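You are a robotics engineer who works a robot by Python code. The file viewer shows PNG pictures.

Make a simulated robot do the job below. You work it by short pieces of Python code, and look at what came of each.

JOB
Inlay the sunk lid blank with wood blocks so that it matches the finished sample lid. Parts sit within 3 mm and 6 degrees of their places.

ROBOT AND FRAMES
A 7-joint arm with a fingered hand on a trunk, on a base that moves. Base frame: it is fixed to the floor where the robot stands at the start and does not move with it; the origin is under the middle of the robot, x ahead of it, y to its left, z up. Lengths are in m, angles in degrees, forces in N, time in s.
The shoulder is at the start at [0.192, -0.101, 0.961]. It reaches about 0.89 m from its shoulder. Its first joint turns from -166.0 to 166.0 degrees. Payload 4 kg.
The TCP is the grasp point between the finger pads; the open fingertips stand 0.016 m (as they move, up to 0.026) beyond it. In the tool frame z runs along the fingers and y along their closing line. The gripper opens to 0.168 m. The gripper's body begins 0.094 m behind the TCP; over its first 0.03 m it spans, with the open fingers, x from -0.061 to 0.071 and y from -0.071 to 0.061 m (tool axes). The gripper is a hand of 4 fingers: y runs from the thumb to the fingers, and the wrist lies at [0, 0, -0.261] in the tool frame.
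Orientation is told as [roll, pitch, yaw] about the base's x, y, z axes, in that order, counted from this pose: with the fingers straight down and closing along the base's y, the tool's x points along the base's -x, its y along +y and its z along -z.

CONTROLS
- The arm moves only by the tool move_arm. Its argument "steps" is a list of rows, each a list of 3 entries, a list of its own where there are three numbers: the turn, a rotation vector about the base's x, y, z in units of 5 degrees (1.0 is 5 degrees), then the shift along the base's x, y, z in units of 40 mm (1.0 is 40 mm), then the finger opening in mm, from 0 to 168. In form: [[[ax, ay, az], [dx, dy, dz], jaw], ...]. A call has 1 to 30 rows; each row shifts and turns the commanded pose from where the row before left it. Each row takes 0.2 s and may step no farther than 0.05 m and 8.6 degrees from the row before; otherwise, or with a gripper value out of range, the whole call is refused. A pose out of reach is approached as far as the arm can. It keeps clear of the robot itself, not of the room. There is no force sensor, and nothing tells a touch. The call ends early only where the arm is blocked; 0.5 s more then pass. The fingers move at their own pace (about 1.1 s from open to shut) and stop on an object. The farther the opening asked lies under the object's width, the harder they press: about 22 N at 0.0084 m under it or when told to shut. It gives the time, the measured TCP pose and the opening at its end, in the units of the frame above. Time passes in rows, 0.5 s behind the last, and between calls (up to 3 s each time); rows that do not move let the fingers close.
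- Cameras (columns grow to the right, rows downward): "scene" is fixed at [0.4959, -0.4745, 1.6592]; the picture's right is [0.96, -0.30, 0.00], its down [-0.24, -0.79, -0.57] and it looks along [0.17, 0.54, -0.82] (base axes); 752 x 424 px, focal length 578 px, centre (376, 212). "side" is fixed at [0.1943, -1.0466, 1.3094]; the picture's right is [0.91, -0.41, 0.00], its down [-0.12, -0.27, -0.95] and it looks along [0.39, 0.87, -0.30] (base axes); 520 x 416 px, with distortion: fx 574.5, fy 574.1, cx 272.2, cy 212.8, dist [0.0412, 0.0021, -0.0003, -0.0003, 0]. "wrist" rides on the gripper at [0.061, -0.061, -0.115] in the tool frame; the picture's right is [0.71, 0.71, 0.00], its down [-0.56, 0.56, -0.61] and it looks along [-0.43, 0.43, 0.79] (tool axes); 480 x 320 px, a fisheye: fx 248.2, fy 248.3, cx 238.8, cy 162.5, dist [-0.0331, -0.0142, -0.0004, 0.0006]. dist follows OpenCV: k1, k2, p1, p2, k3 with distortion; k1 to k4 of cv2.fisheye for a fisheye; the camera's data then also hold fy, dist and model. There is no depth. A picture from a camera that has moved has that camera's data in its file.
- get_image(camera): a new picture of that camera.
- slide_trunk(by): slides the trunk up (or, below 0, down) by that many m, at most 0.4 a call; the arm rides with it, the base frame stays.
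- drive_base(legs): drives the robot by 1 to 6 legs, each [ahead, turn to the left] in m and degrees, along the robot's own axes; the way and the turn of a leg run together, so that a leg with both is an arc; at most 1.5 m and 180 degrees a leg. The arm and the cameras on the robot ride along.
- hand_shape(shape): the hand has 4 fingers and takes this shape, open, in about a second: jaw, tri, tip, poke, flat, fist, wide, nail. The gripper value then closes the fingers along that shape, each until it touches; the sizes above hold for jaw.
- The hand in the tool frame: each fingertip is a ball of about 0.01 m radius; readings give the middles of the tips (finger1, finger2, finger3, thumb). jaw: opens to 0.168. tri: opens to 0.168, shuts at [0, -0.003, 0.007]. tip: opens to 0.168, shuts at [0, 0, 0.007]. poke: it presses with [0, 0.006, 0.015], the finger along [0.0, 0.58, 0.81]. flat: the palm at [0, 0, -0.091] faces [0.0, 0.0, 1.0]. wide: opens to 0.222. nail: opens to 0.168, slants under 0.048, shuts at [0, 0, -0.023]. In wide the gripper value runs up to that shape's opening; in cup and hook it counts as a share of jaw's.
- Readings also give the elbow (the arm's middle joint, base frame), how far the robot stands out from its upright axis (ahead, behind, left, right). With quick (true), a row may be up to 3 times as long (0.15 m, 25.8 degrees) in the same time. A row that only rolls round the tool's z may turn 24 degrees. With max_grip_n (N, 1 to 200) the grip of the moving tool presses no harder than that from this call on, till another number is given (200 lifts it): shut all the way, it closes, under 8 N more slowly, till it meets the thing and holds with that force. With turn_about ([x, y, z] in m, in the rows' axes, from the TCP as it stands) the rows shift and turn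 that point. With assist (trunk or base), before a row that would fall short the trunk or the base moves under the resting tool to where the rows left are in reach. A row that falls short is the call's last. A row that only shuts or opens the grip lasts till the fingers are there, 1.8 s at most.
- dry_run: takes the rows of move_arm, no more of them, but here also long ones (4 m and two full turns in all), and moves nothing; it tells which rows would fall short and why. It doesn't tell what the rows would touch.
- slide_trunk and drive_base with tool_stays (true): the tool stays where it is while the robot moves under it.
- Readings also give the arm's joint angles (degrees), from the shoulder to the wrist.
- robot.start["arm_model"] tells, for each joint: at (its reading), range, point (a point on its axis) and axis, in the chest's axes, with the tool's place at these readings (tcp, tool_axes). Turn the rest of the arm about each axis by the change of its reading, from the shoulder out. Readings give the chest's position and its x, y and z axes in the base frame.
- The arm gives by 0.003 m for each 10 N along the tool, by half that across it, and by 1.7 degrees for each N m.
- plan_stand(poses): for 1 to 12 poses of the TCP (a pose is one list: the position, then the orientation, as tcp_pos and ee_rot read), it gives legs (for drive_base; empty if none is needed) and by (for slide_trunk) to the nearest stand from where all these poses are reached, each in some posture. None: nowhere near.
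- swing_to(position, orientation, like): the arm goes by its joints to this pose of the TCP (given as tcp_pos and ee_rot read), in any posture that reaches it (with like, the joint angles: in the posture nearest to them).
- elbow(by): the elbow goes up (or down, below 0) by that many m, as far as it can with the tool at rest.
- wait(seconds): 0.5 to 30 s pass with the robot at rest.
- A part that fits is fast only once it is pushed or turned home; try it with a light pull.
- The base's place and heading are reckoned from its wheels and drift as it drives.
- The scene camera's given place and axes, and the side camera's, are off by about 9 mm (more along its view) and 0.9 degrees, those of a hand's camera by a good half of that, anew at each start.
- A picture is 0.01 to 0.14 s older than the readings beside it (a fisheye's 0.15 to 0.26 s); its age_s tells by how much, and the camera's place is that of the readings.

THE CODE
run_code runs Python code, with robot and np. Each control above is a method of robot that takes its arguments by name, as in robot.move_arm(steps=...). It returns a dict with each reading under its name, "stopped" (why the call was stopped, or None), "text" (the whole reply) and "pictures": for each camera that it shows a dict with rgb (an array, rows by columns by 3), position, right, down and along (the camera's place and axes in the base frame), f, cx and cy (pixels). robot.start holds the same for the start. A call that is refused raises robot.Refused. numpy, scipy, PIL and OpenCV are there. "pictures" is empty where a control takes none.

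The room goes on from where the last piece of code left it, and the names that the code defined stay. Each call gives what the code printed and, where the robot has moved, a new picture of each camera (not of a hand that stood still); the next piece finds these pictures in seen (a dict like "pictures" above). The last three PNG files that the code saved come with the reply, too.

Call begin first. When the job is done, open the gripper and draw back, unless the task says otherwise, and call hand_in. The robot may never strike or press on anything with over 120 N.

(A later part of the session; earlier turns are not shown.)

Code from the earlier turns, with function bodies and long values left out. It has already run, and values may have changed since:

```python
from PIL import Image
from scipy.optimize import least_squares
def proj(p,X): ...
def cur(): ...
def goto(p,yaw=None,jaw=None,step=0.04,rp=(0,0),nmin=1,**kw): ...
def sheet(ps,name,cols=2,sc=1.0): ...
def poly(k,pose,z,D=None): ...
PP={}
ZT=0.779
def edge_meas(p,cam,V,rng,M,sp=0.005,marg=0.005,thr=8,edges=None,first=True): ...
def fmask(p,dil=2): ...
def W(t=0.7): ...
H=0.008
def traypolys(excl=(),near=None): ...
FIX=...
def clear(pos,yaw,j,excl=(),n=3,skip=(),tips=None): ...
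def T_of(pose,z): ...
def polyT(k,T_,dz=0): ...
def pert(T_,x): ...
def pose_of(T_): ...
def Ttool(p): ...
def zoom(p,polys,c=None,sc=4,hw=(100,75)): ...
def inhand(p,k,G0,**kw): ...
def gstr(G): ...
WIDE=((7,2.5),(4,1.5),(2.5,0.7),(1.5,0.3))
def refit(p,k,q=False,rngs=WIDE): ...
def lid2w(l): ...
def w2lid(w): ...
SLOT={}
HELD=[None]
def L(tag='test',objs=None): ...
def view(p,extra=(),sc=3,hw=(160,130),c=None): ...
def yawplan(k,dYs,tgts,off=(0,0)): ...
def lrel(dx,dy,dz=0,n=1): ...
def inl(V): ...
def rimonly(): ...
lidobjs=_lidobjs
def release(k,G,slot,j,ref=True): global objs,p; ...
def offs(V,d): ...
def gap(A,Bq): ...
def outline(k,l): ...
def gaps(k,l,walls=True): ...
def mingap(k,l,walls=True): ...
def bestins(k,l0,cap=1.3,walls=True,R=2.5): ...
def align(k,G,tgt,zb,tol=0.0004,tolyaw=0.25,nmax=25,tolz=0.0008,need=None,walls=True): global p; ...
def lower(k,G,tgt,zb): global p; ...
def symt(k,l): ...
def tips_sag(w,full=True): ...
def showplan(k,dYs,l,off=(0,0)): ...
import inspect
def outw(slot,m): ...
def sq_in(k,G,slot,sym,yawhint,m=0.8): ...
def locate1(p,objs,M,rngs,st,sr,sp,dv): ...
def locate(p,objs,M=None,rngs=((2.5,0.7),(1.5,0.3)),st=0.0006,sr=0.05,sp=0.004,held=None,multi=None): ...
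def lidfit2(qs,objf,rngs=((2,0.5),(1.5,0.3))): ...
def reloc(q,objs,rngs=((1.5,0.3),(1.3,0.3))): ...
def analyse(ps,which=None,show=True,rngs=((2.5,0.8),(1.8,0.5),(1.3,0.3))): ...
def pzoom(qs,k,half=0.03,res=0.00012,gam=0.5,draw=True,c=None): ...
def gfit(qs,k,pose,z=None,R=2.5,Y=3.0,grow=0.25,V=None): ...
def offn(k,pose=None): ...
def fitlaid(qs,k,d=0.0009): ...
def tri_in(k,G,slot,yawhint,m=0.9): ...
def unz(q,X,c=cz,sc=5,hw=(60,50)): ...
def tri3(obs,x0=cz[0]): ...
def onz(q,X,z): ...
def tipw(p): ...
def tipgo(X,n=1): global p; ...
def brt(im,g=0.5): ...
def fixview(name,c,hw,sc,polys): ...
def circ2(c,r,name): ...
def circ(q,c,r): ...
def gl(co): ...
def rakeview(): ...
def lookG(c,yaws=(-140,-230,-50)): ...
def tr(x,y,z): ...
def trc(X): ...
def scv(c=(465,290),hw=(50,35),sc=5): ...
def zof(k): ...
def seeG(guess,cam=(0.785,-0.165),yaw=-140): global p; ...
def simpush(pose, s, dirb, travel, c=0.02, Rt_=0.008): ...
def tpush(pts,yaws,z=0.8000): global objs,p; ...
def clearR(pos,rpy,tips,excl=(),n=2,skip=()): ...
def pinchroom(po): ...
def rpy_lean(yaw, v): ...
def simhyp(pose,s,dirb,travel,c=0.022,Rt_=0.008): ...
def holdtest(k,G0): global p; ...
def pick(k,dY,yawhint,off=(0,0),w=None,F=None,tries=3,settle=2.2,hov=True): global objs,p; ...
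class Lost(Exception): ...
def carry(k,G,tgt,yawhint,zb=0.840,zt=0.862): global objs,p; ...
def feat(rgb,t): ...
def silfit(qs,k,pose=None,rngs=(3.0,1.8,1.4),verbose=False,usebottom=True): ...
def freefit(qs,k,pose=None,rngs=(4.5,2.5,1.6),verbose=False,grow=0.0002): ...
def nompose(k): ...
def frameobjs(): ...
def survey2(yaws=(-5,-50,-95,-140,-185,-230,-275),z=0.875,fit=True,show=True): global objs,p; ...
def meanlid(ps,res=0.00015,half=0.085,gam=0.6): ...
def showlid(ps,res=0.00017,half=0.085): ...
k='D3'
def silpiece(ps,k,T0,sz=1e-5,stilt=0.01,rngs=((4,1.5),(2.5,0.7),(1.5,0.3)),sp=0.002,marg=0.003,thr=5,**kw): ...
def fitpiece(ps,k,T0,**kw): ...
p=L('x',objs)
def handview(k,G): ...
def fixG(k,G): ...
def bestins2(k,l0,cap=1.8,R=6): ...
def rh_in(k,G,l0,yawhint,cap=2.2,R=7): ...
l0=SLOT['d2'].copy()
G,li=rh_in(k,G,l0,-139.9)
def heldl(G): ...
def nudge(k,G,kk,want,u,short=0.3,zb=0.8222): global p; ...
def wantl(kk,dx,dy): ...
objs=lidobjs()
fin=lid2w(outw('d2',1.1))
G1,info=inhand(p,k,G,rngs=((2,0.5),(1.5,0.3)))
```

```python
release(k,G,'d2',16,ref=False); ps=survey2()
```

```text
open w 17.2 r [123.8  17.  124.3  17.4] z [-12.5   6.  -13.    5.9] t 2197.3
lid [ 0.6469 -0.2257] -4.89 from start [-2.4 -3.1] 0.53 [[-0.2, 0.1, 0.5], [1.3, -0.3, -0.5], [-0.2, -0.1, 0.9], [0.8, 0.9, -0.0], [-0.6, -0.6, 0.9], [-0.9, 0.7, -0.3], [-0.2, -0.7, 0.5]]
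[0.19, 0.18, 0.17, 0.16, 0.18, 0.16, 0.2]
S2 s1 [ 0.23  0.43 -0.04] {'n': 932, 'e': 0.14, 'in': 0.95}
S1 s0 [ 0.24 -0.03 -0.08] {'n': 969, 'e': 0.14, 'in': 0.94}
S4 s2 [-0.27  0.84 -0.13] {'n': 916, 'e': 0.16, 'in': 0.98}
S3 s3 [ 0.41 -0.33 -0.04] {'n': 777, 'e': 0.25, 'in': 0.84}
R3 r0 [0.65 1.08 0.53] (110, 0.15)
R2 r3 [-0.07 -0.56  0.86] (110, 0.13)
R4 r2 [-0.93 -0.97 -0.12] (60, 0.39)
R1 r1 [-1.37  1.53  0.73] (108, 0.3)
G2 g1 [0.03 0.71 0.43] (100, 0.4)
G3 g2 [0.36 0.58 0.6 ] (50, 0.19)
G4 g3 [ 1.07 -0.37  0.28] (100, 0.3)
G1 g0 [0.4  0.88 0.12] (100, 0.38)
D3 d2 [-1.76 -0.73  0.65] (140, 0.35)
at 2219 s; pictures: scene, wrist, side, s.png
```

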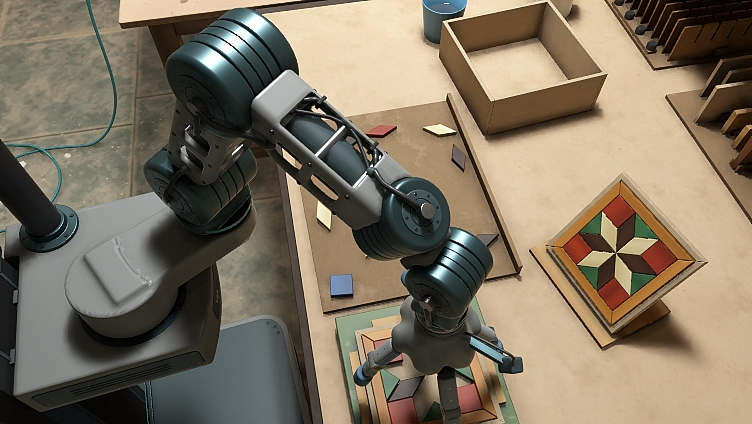

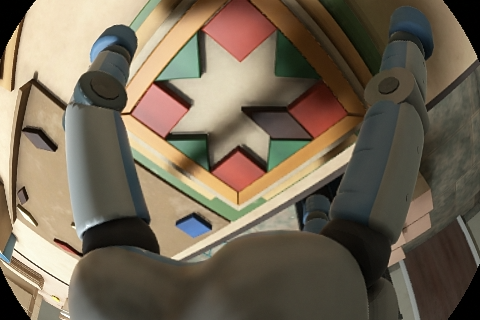

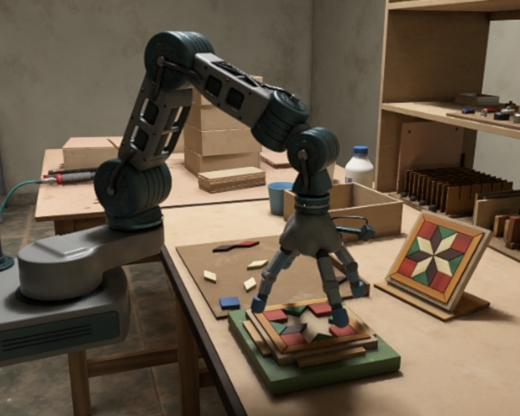

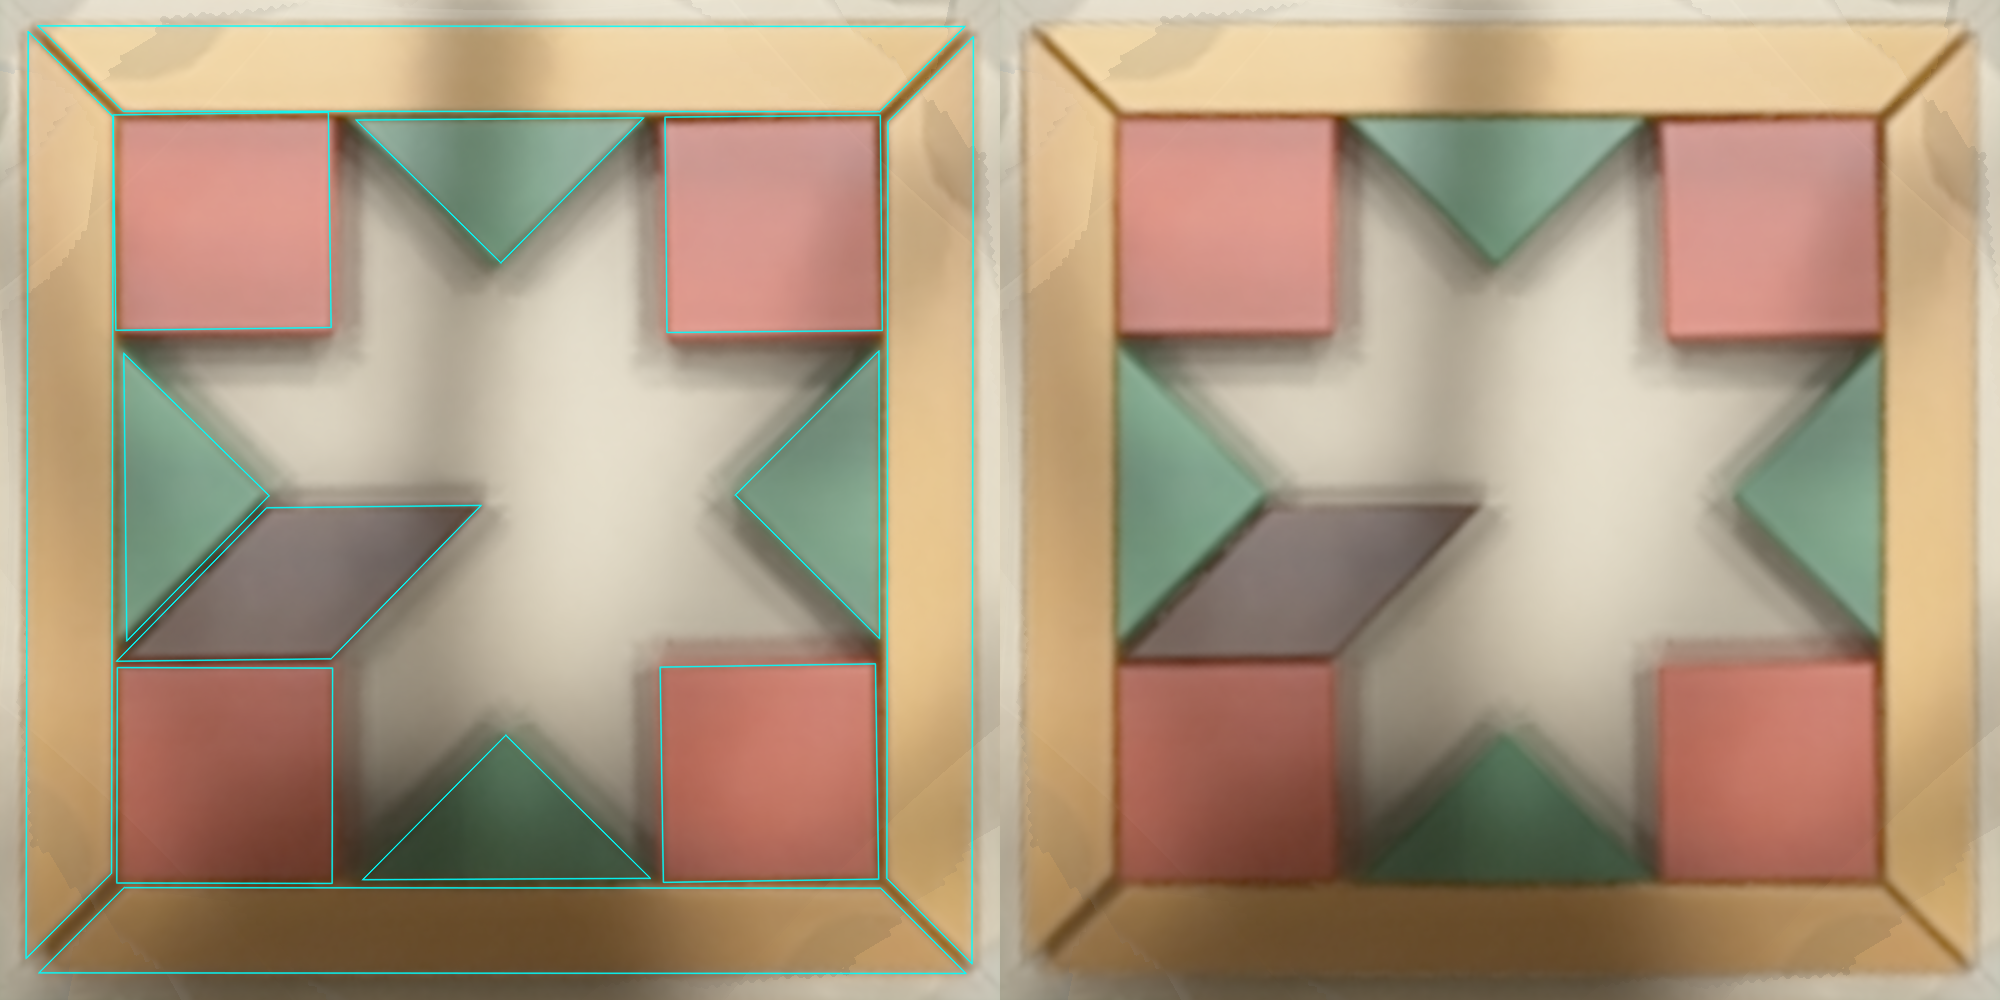

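```python
PP['G3']=lid2w(wantl('G3',0.0,0.85))
k='D4'; G=pick(k,22.5,-151.7,tries=3); print(G is not None)
if G is not None: G=fixG(k,G); Image.fromarray(handview(k,G)).save('z.png')
```

```text
D4 moved [ 0.77 -2.29  0.87] {'n': 49, 'e': 0.11, 'in': 0.94}
[-28.5, 42.1, 35.9, 91.2, 0.0, 52.6, 48.2]
 down [ 2.7 -0.4 13. ] w 12.9 r [123.6  16.2 124.4  16.4] z [-13.2   5.8 -11.7   6.5] t 2232.3
 moved in closing (piece axes) [-0.35  0.28] -0.89
 shut [ 0.84  1.04 15.35] yaw -156.65 tilt [0.2 0.2] w 5.5 r [107.   13.1 105.7  12.8] z [-0.2  6.1 -0.2  6.7] t 2235.2
 lift [ 0.8234 -0.0221  0.8261] [ 0.83  1.05 15.35] yaw -156.91 tilt [0.2 0.2] {'n': 28, 'e': 0.07, 'in': 0.96} w 5.5 r [107.   13.1 105.7  12.1] z [-0.2  6.1 -0.2  6.8] t 2237.3 HELD
 test [ 0.79  1.09 15.35] yaw -157.13 tilt [0.2 0.2] {'n': 28, 'e': 0.06, 'in': 0.93} w 5.5 r [107.   13.1 105.7  12.1] z [-0.2  6.1 -0.2  6.8] t 2241.0 OK
True
 fixG [ 0.91  0.75 14.7 ] yaw -157.15 tilt [0.2 0.2] {'n': 28, 'e': 0.07, 'in': 0.93}
at 2241 s; pictures: scene, wrist, side, z.png
```

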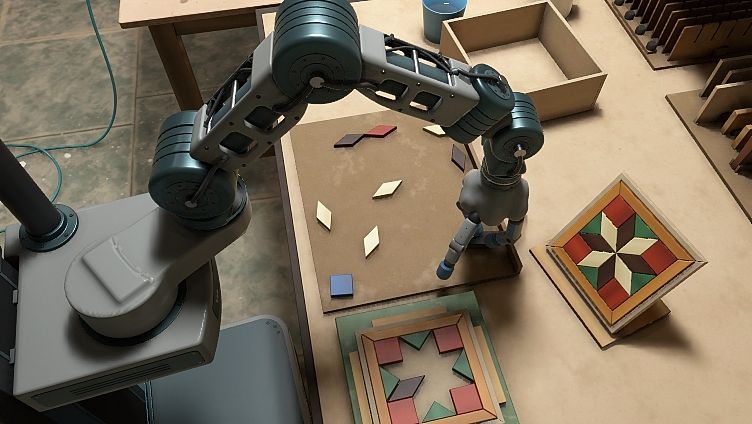

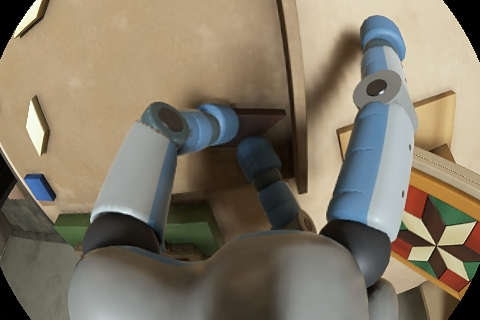

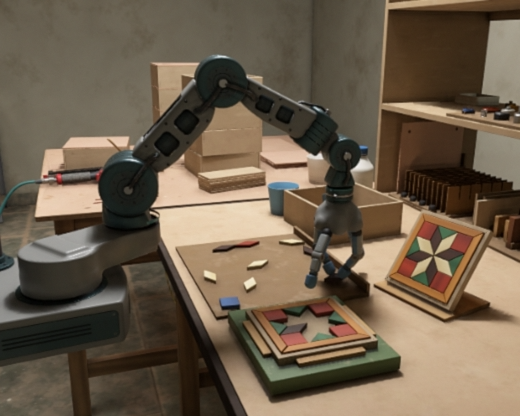

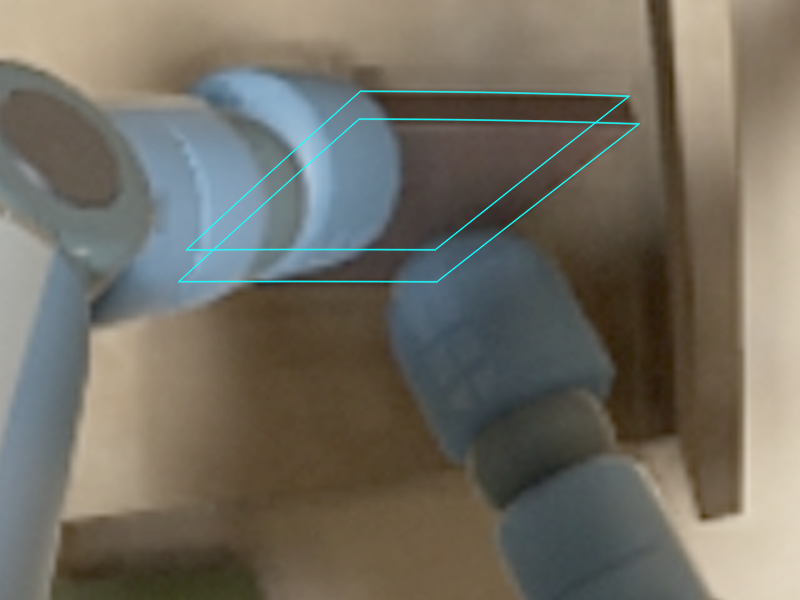

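```python
l0=SLOT['d0']+[0,0,180]; G,li=rh_in(k,G,l0,-139.9)
objs=lidobjs(['G1']); nudge(k,G,'G1',wantl('G1',0.7,0.3),(1,-1)); objs=lidobjs()
fin=lid2w(outw('d0',1.0)+[0,0,180]); align(k,G,fin,0.8222,tol=0.0004,nmax=8,tolz=0.0006)
G1_,info=inhand(p,k,G,rngs=((2,0.5),(1.5,0.3))); print(gstr(G1_),info); Image.fromarray(handview(k,G)).save('z.png')
```

```text
insert at [-0.4  0.4  0. ] {'S1': 1.32, 'R3': 0.94, 'G1': 1.0, 'D3': 0.97}
w 5.5 r [107.   13.1 105.7  12.1] z [-0.2  6.1 -0.2  6.8] t 2247.1 [-14.2, 58.1, 18.7, 109.6, 0.8, 51.8, 5.0]
[ 0.91  0.75 14.7 ] yaw -157.15 tilt [0.2 0.2] | [ 0.06 -0.12 14.71] yaw -157.05 tilt [0.2 0.2] {'n': 26, 'e': 0.07, 'in': 0.88}
align 5 [-0.24 -0.16  0.08] bottom 0.8307 {'S1': 1.58, 'R3': 1.1, 'G1': 1.1, 'D3': 0.78} 388 0.28
lower 0.8268 bottom 0.8269 err [-0.33 -1.12  0.08] seen [-1.83 -1.08 -0.28] {'n': 27, 'e': 0.08, 'in': 0.96} {'S1': 1.66, 'R3': 2.06, 'G1': 0.49, 'D3': 1.38}
lower 0.8225 bottom 0.8222 err [ 0.1  -0.22  0.06] seen [-2.8  -2.49  0.8 ] {'n': 26, 'e': 0.1, 'in': 0.88} {'S1': 1.23, 'R3': 1.16, 'G1': 0.81, 'D3': 1.05}
nudge G1 by 1.15
   left 0.64 gap to wanted 0.94
   left 1.13 gap to wanted 1.42
   left -0.2 gap to wanted 0.1
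align 2 [-0.05 -0.32  0.07] bottom 0.8217 {'S1': 0.04, 'R3': 1.25, 'G1': 0.54, 'D3': 1.97} 385 0.29
[-2.78 -0.02 14.69] yaw -157.58 tilt [0.2 0.2] {'n': 23, 'e': 0.1, 'in': 0.91}
at 2262 s; pictures: scene, wrist, side, z.png
```

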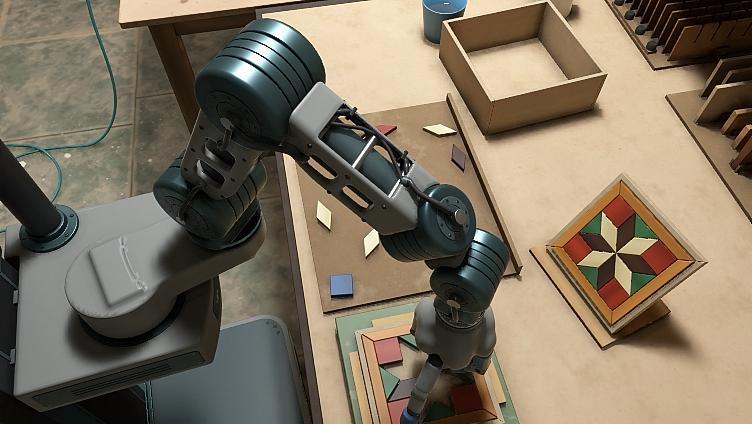

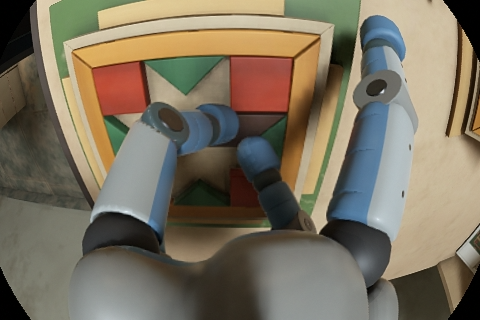

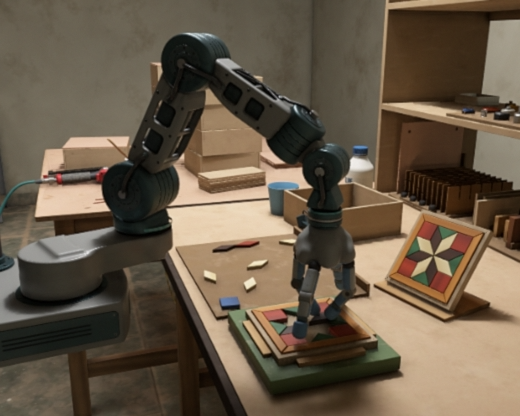

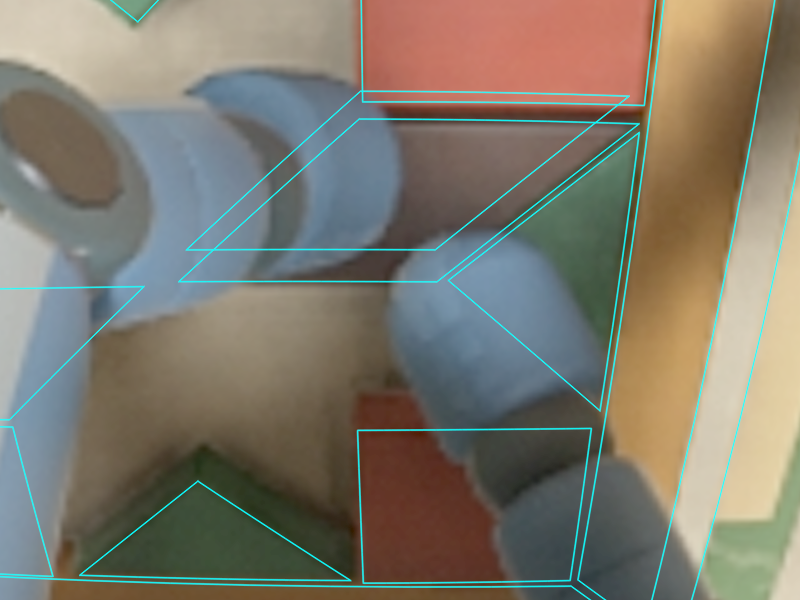

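```python
release(k,G,'d0',16,ref=False); ps=survey2((-50,-140,-230,-275,-5)[:3],show=True)
k='D1'; objs=traypolys([k]); goto(np.r_[cur()[0][:2],0.885]); goto([0.68,0.25,0.885],-140,jaw=120); W(); p=L('x',objs); refit(p,k); refit(p,'xr')
Image.fromarray(brt(zoom(p,[polyT(k,T_of(PP[k],ZT)),poly('xr',PP['xr'],ZT)],c=np.array([[0.695,0.273,0.8]]),sc=5,hw=(110,60)),0.7)).save('z.png')
print(gap(outline('D1',PP['D1']),outline('xr',PP['xr']))*1000)
```

```text
open w 17.1 r [123.7  18.2 123.4  16.9] z [-12.5   6.4 -13.3   6.7] t 2264.2
lid [ 0.6459 -0.2254] -4.88 from start [-3.5 -2.8] 0.55 [[-0.2, 1.2, 0.1], [-0.2, -0.3, -1.1], [0.4, -1.0, 0.1]]
[0.14, 0.14, 0.15]
S2 s1 [0.45 0.42 0.04] {'n': 433, 'e': 0.11, 'in': 0.94}
S1 s0 [ 0.24 -0.17 -0.01] {'n': 458, 'e': 0.11, 'in': 0.97}
S4 s2 [-0.28  0.87 -0.1 ] {'n': 415, 'e': 0.1, 'in': 0.95}
S3 s3 [ 0.51 -0.36 -0.16] {'n': 341, 'e': 0.23, 'in': 0.82}
R3 r0 [ 0.62 -0.02 -1.14] (20, 0.14)
R2 r3 [-0.07 -0.62  1.06] (30, 0.15)
R4 r2 [-0.77  0.    0.11] (20, 0.58)
R1 r1 [-1.51  0.76 -1.26] (29, 0.61)
G2 g1 [0.32 0.84 0.92] (60, 0.35)
G3 g2 [0.42 0.42 0.42] (30, 0.18)
G4 g3 [ 1.08 -0.52  0.34] (58, 0.35)
G1 g0 [0.54 0.22 1.4 ] (30, 0.35)
D3 d2 [-1.62 -0.81  0.81] (60, 0.22)
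D4 d0 [2.23 0.35 0.13] (62, 0.21)
D1 moved [-1.59 -1.35 -1.55] {'n': 64, 'e': 0.6, 'in': 0.5}
xr moved [ 0.35 -0.08 -0.46] {'n': 64, 'e': 0.09, 'in': 0.8}
0.10616176276630716
at 2283 s; pictures: scene, wrist, side, s.png, z.png
```

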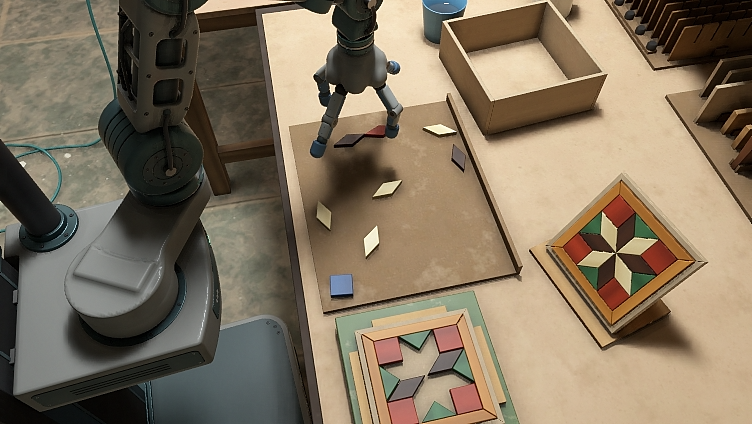

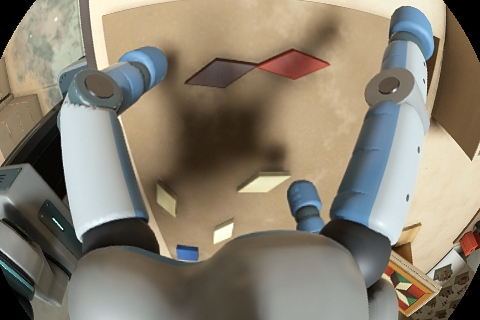

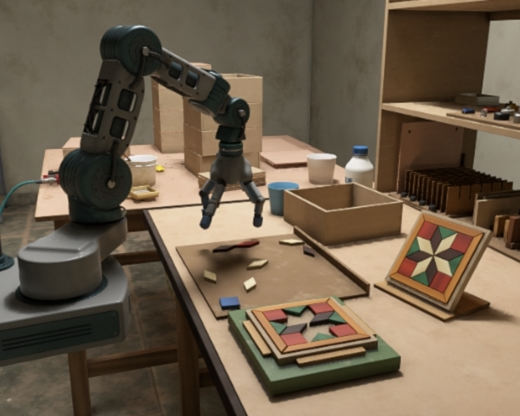

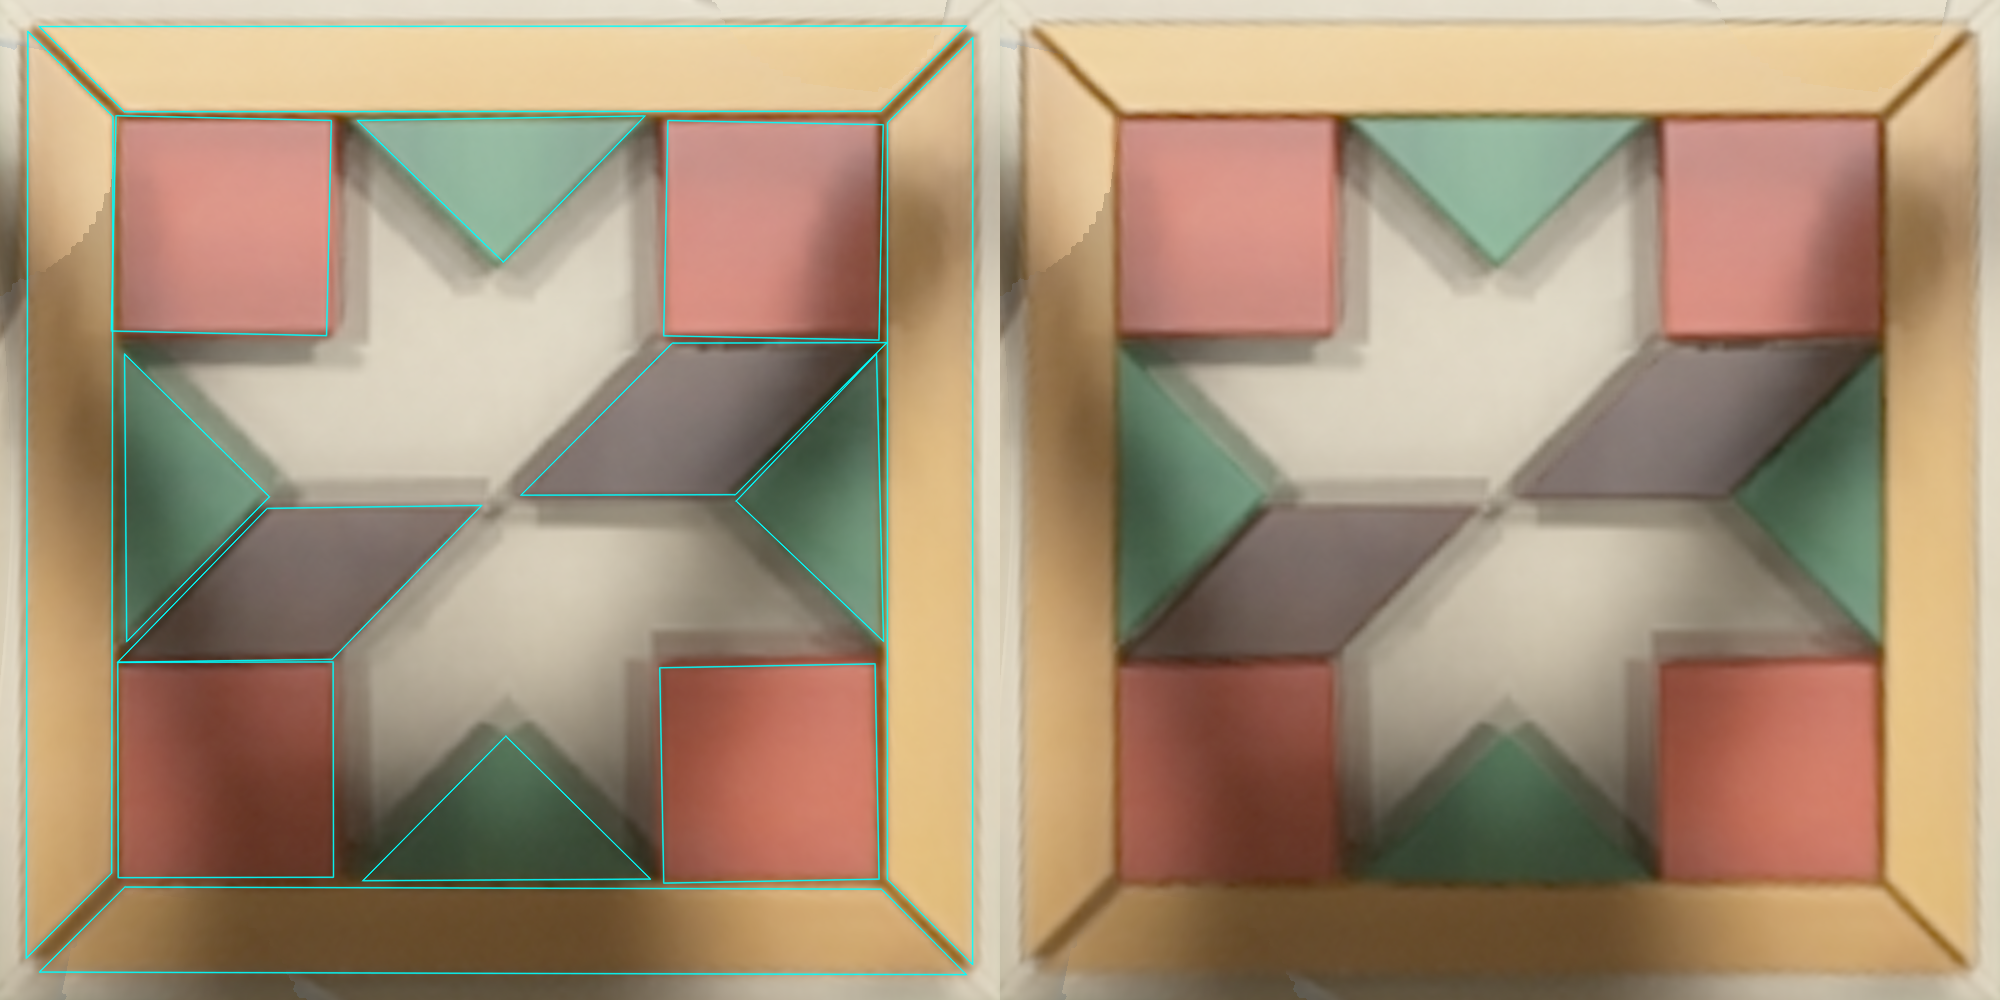

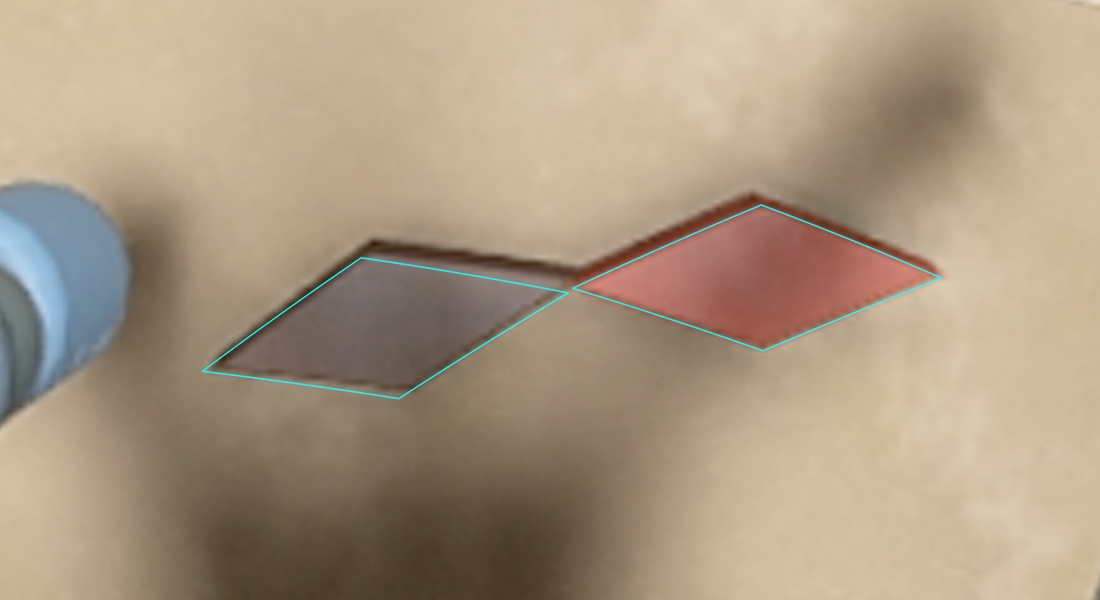

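```python
s_=inspect.getsource(edge_meas).replace("def edge_meas","def edge_out").replace("g=np.linalg.norm(pf[:,4:]-pf[:,:-4],axis=2)","g=(pf[:,4:]-pf[:,:-4]).sum(2)/1.732").replace("i=pk[0] if first else min(pk,key=lambda i:abs(tt[i]))","i=max(pk,key=lambda i:gi[i])"); exec(s_)
def silpiece(ps,k,T0,sz=1e-5,stilt=0.01,rngs=((4,1.5),(2.5,0.7),(1.5,0.3)),sp=0.002,marg=0.003,thr=5,**kw):
    if isinstance(ps,dict): ps=[ps]
    x=np.zeros(6); info={'n':0,'e':9,'in':0}; Vl0=offs(polyT(k,np.eye(4)),0.0003); Vl0=np.c_[Vl0,np.zeros(len(Vl0))]
    for rng,fs in rngs:
        Tc=pert(T0,x); ob=[]
        for p in ps:
            if 'M' not in p: p['M']=fmask(p)
            X=[];U=[];Nn=[]; Vt_=Vl0@Tc[:3,:3].T+Tc[:3,3]
            for e in range(len(Vl0)):
                d=Vt_[(e+1)%len(Vl0)]-Vt_[e]; d/=np.linalg.norm(d); v=p['C']['position']-Vt_[e]; tn=v@[d[1],-d[0],0]/v[2]
                Vl=Vl0+[0,0,-H+0.0003 if tn>0 else -0.0003]; V=Vl@Tc[:3,:3].T+Tc[:3,3]
                for e_,t,u,n,g in edge_out(p,p['C'],V,rng,p['M'],sp=sp,marg=marg,thr=thr,edges=[e]): X.append(Vl[e]*(1-t)+Vl[(e+1)%len(V)]*t);U.append(u);Nn.append(n)
            if X: ob.append((p,*map(np.array,(X,U,Nn))))
        if not ob: return T0,{'n':0,'e':9,'in':0}
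        def raw(x):
            Q=pert(T0,x); return np.concatenate([((proj(p['C'],X@Q[:3,:3].T+Q[:3,3])-U)*Nn).sum(1) for p,X,U,Nn in ob])
        def f(x):
            res=raw(x); res=np.sign(res)*fs*np.sqrt(np.log1p((res/fs)**2))/0.5
            return np.r_[res,x[:2]/0.01,x[2]/sz,x[3:5]/np.radians(stilt),x[5]/0.3]
        so=least_squares(f,x,x_scale=[.001]*3+[.03]*3,max_nfev=20); x=so.x; r_=raw(x)
        info={'n':len(r_),'e':round(float(np.median(np.abs(r_))),2),'in':round(float((np.abs(r_)<0.6).mean()),2),'b':round(float(r_.mean()),2)}
    return pert(T0,x),info
refit(p,k); print(PP[k],gap(outline('D1',PP['D1']),outline('xr',PP['xr']))*1000)
Image.fromarray(brt(zoom(p,[polyT(k,T_of(PP[k],ZT)),poly('xr',PP['xr'],ZT)],c=np.array([[0.695,0.273,0.8]]),sc=5,hw=(110,60)),0.7)).save('z.png')
XR0=PP['xr'].copy()
for kk,v in (('R3',(0.6,0.8)),('R4',(-0.9,-0.9)),('R1',(-1.0,1.1)),('G3',(0.0,0.85)),('G1',(0.6,0.3))): PP[kk]=lid2w(wantl(kk,*v))
PP['D3']=lid2w(wantl('D3',-1.2,-0.6)); PP['D4']=lid2w(wantl('D4',1.5,0.2))
for s in ('d1','d3'):
    l=bestins2('D1',SLOT[s],2.2,7); print(s,np.round((l-SLOT[s])*1000,1),gaps('D1',l),gaps('D1',outw(s,1.0)))
```

```text
D1 moved [1.95 1.11 1.67] {'n': 64, 'e': 0.08, 'in': 1.0, 'b': -0.05}
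[   0.6666    0.2713 -171.1526] -0.412896166925969
d1 [ 0.2 -0.5  0. ] {'S2': 1.48, 'R1': 1.59, 'G2': 1.46, 'D3': 1.48, 'D4': 1.71} {'S2': 0.1, 'R1': 1.01, 'G2': 0.89, 'D3': 2.05, 'D4': 2.28}
d3 [-0.8  1.6  0. ] {'S3': 2.61, 'R2': 0.77, 'G4': 0.87, 'D3': 0.81, 'D4': 1.05} {'S3': 0.12, 'R2': -0.4, 'G4': -0.08, 'D3': 1.98, 'D4': 1.98}
at 2283 s; pictures: z.png
```

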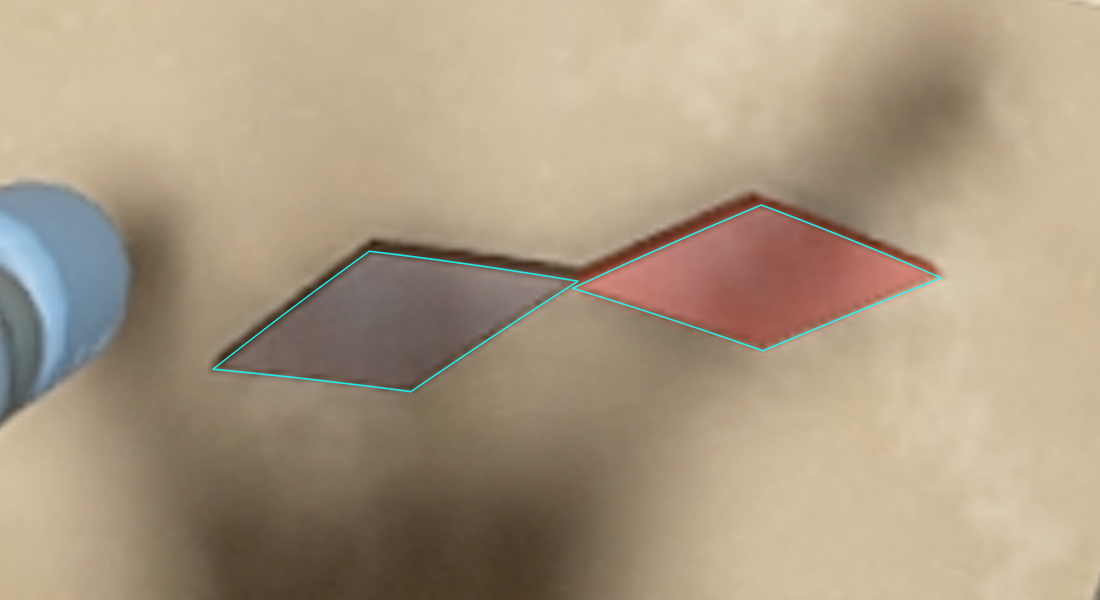

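```python
G=pick(k,22.5,-148.8,tries=3); print(G is not None)
if G is not None: G=fixG(k,G); refit(p,'xr'); Image.fromarray(handview(k,G)).save('z.png')
```

```text
D1 moved [0.71 0.06 0.83] {'n': 39, 'e': 0.11, 'in': 1.0, 'b': -0.08}
[-60.0, 38.8, 20.9, 115.3, 0.0, 43.9, 79.9]
 down [-0.4  0.2 12.4] w 14.0 r [124.5  15.1 123.9  16. ] z [-11.5   5.8 -12.5   6.7] t 2291.7
 moved in closing (piece axes) [-0.56  0.38] 1.01
 shut [-0.17  1.83 14.69] yaw -158.52 tilt [-0.1 -0. ] w 3.3 r [107.3  14.2 108.4  12.1] z [ 0.   6.5 -1.5  8.4] t 2294.7
 lift [0.666  0.2726 0.8234] [-0.18  1.8  14.69] yaw -158.48 tilt [-0.1 -0. ] {'n': 22, 'e': 0.04, 'in': 1.0, 'b': -0.06} w 2.8 r [107.3  13.7 107.8  10.7] z [ 0.   7.7 -1.2  7.4] t 2296.7 HELD
 test [-0.09  1.87 14.69] yaw -158.42 tilt [-0.1 -0. ] {'n': 21, 'e': 0.03, 'in': 1.0, 'b': -0.03} w 2.8 r [107.3  13.7 107.8  10.7] z [ 0.   7.7 -1.2  7.4] t 2300.4 OK
True
 fixG [-0.08  1.87 14.69] yaw -158.42 tilt [-0.1 -0. ] {'n': 21, 'e': 0.03, 'in': 1.0, 'b': -0.03}
xr moved [-0.44  0.16  2.46] {'n': 56, 'e': 0.29, 'in': 0.98}
at 2300 s; pictures: scene, wrist, side, z.png
```

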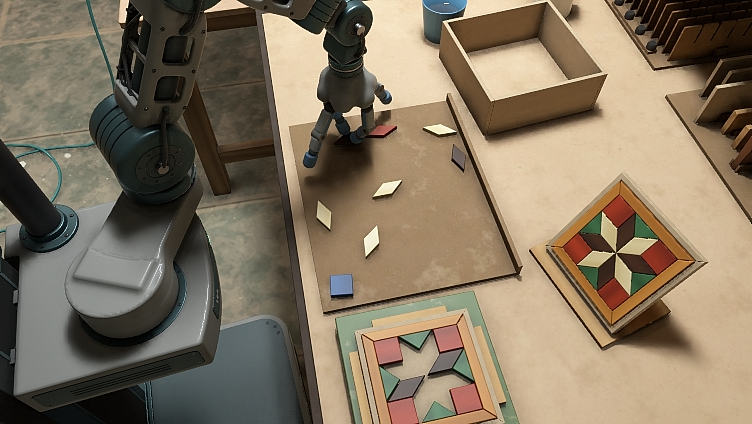

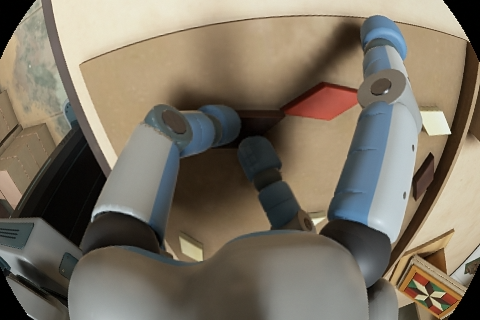

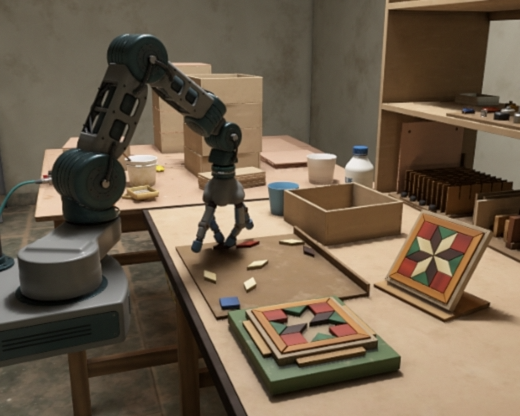

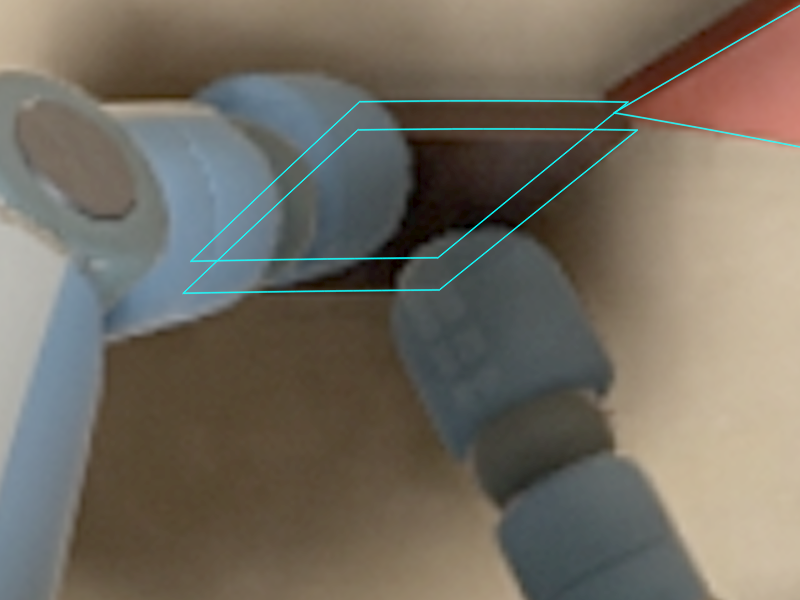

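```python
l0=SLOT['d1'].copy(); G,li=rh_in(k,G,l0,-229.9)
fin=lid2w(outw('d1',0.9)); align(k,G,fin,0.8222,tol=0.0004,nmax=8,tolz=0.0006)
Image.fromarray(handview(k,G)).save('z.png')
```

```text
insert at [ 0.2 -0.5  0. ] {'S2': 1.48, 'R1': 1.59, 'G2': 1.46, 'D3': 1.48, 'D4': 1.71}
w 2.8 r [107.3  13.7 106.8  10.7] z [ 0.   7.7 -0.2  7.4] t 2309.5 [-20.8, 68.7, 13.3, 117.6, 0.3, 48.8, 93.0]
[-0.08  1.87 14.69] yaw -158.42 tilt [-0.1 -0. ] | [-0.11  1.85 14.69] yaw -158.52 tilt [-0.1 -0. ] {'n': 20, 'e': 0.07, 'in': 0.95, 'b': -0.06}
align 3 [-0.23  0.37 -0.14] bottom 0.831 {'S2': 1.08, 'R1': 1.34, 'G2': 1.29, 'D3': 1.5, 'D4': 2.02} 313 0.31
lower 0.8268 bottom 0.8268 err [-0.39 -0.   -0.19] seen [-0.42  0.13 -0.08] {'n': 17, 'e': 0.05, 'in': 1.0, 'b': -0.07} {'S2': 1.44, 'R1': 1.18, 'G2': 1.63, 'D3': 1.1, 'D4': 2.2}
lower 0.8225 bottom 0.8231 err [-0.34 -0.48 -0.09] seen [-0.62 -0.53  0.63] {'n': 16, 'e': 0.07, 'in': 1.0, 'b': -0.04} {'S2': 1.94, 'R1': 1.24, 'G2': 1.99, 'D3': 0.85, 'D4': 2.1}
align 2 [ 0.28  0.07 -0.02] bottom 0.8221 {'S2': 0.12, 'R1': 1.33, 'G2': 0.67, 'D3': 2.25, 'D4': 2.0} 295 0.28
at 2319 s; pictures: scene, wrist, side, z.png
```

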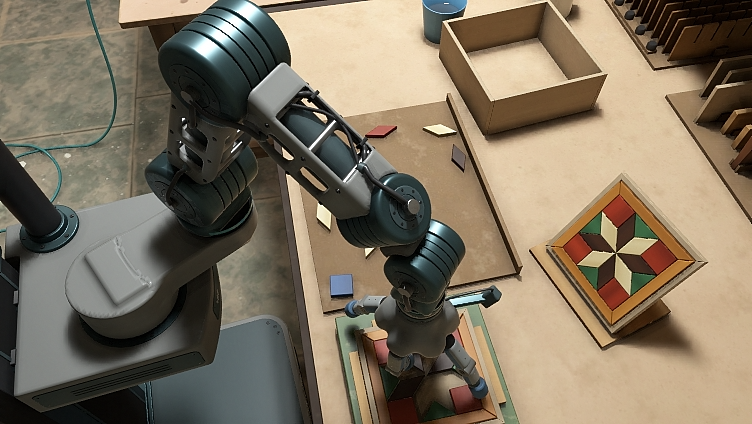

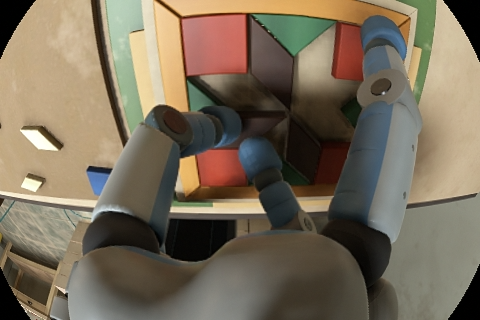

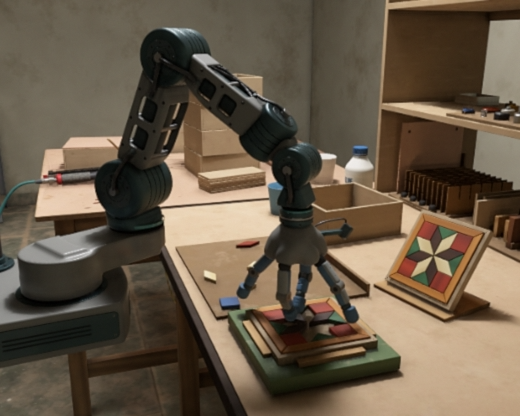

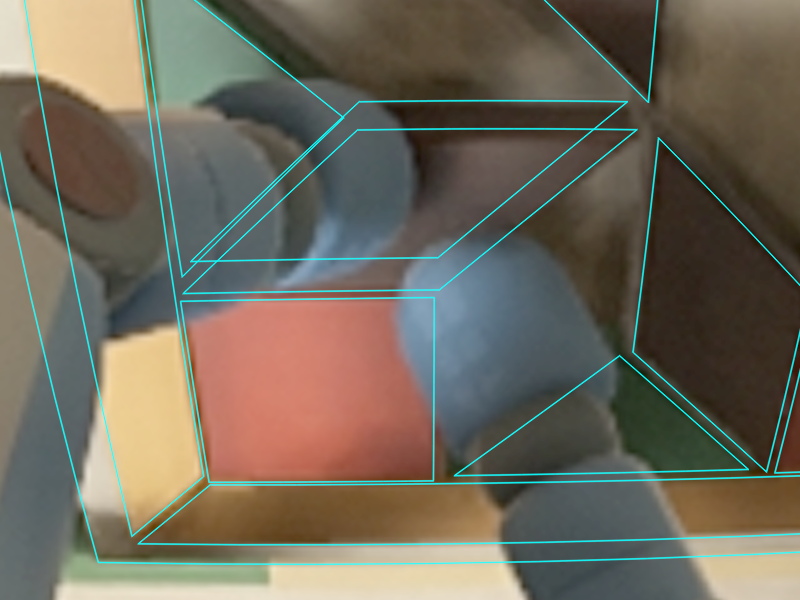

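```python
release(k,G,'d1',16,ref=False)
objs=traypolys(['D2']); goto(np.r_[cur()[0][:2],0.885]); qs=[]
for y in (-140,-95):
    goto([0.79,0.17,0.89],y,jaw=100,max_grip_n=200); W(); p=L('x',objs); qs.append(p); print(p['nloc'],p['eloc'])
Tk,info=fitpiece(qs,'D2',T_of(PP['D2'],ZT),rngs=WIDE); PP['D2']=pose_of(Tk); print(PP['D2'],info)
Vr=np.c_[FIX['rail'][0],np.full(4,0.807)]
sheet([brt(zoom(q,[polyT('D2',Tk),poly('C1',PP['C1'],ZT)]+[np.linspace(Vr[0],Vr[3],30)],c=np.array([[0.86,0.19,0.8]]),sc=4,hw=(100,80)),0.7) for q in qs],'z.png',2)
for k in ('C1','C2','C3','C4'):
    print(k,PP[k].round(3))
    for dY in (22.5,-22.5,157.5,202.5):
        o=yawplan(k,[dY],sum([symt(k,SLOT['c%d'%i]) for i in range(4)],[]))
        if o: c=PP[k][:2]; print('  ',dY,o[0][1],sorted(clear(np.r_[c,0.8125],o[0][1],14,[k],2,skip=('tray',))+clear(np.r_[c,0.8125],o[0][1],0,[k],2,skip=('tray',),tips=tips_sag(26,False)))[:2],sorted({(float(a[2]),int(a[3]),float(a[5]%360)) for a in o if a[3]>25}))
```

```text
open w 17.5 r [124.3  18.4 124.   18.3] z [-12.9   7.  -11.8   6.1] t 2321.1
44 0.16108737279235738
96 0.1386331638745074
[  0.8555   0.1664 -93.5398] {'n': 128, 'e': 0.16, 'in': 1.0, 'b': -0.12}
C1 [  0.846   0.243 -27.233]
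   22.5 -4.7 [(-40.7, 'box'), (-31.7, 'box')] [(-94.9, 101, 242.6), (-4.9, 35, 332.6), (-4.9, 38, 332.6)]
   -22.5 -49.7 [(11.3, 'rail'), (13.5, 'rail')] [(-139.9, 146, 242.6), (-49.9, 80, 332.6), (-49.9, 83, 332.6)]
   202.5 -184.7 [(-40.7, 'box'), (-31.7, 'box')] [(-274.9, 33, 242.6), (-274.9, 42, 242.6), (-184.9, 63, 332.6), (-94.9, 63, 62.6), (-94.9, 63, 62.60000000000002), (-4.9, 35, 152.6), (-4.9, 38, 152.60000000000002)]
C2 [   0.701    0.134 -161.816]
   22.5 -139.3 [(17.1, 'C4'), (22.7, 'C4')] [(-274.9, 33, 62.6), (-274.9, 42, 62.60000000000002), (-184.9, 120, 152.6), (-184.9, 120, 152.60000000000002), (-94.9, 120, 242.6), (-4.9, 35, 332.6), (-4.9, 38, 332.6)]
   -22.5 -184.3 [(13.5, 'C3'), (13.8, 'C3')] [(-229.9, 75, 152.6), (-229.9, 75, 152.60000000000002), (-139.9, 75, 242.6), (-49.9, 75, 332.6)]
   157.5 -4.3 [(13.5, 'C3'), (13.8, 'C3')] [(-139.9, 89, 62.6), (-139.9, 89, 62.60000000000002), (-49.9, 80, 152.6), (-49.9, 83, 152.60000000000002)]
   202.5 40.7 [(17.1, 'C4'), (22.7, 'C4')] [(-94.9, 44, 62.6), (-94.9, 44, 62.60000000000002), (-4.9, 35, 152.6), (-4.9, 38, 152.60000000000002)]
C3 [  0.574   0.111 -85.572]
   22.5 -63.1 [(2.8, 'C4'), (14.0, 'C4')] [(-184.9, 126, 152.60000000000002), (-184.9, 129, 152.6), (-94.9, 122, 242.6), (-94.9, 131, 242.6), (-4.9, 35, 332.6), (-4.9, 38, 332.6)]
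   -22.5 -108.1 [(17.6, 'xb'), (19.3, 'xb')] [(-229.9, 81, 152.60000000000002), (-229.9, 84, 152.6), (-139.9, 156, 242.6), (-49.9, 80, 332.6), (-49.9, 83, 332.6)]
   202.5 -243.1 [(2.8, 'C4'), (14.0, 'C4')] []
C4 [   0.639    0.033 -123.855]
   22.5 -101.4 [(9.1, 'jig'), (11.8, 'C2')] [(-274.9, 33, 62.6), (-274.9, 42, 62.60000000000002), (-184.9, 126, 152.60000000000002), (-184.9, 129, 152.6), (-94.9, 122, 242.6), (-94.9, 131, 242.6), (-4.9, 35, 332.6), (-4.9, 38, 332.6)]
   -22.5 -146.4 [(2.8, 'xb'), (15.0, 'xb')] [(-229.9, 81, 152.60000000000002), (-229.9, 84, 152.6), (-139.9, 133, 242.6), (-49.9, 80, 332.6), (-49.9, 83, 332.6)]
   157.5 33.6 [(2.8, 'xb'), (15.0, 'xb')] [(-139.9, 31, 62.6), (-139.9, 31, 62.60000000000002), (-49.9, 31, 152.6), (-49.9, 31, 152.60000000000002)]
at 2330 s; pictures: scene, wrist, side, z.png
```

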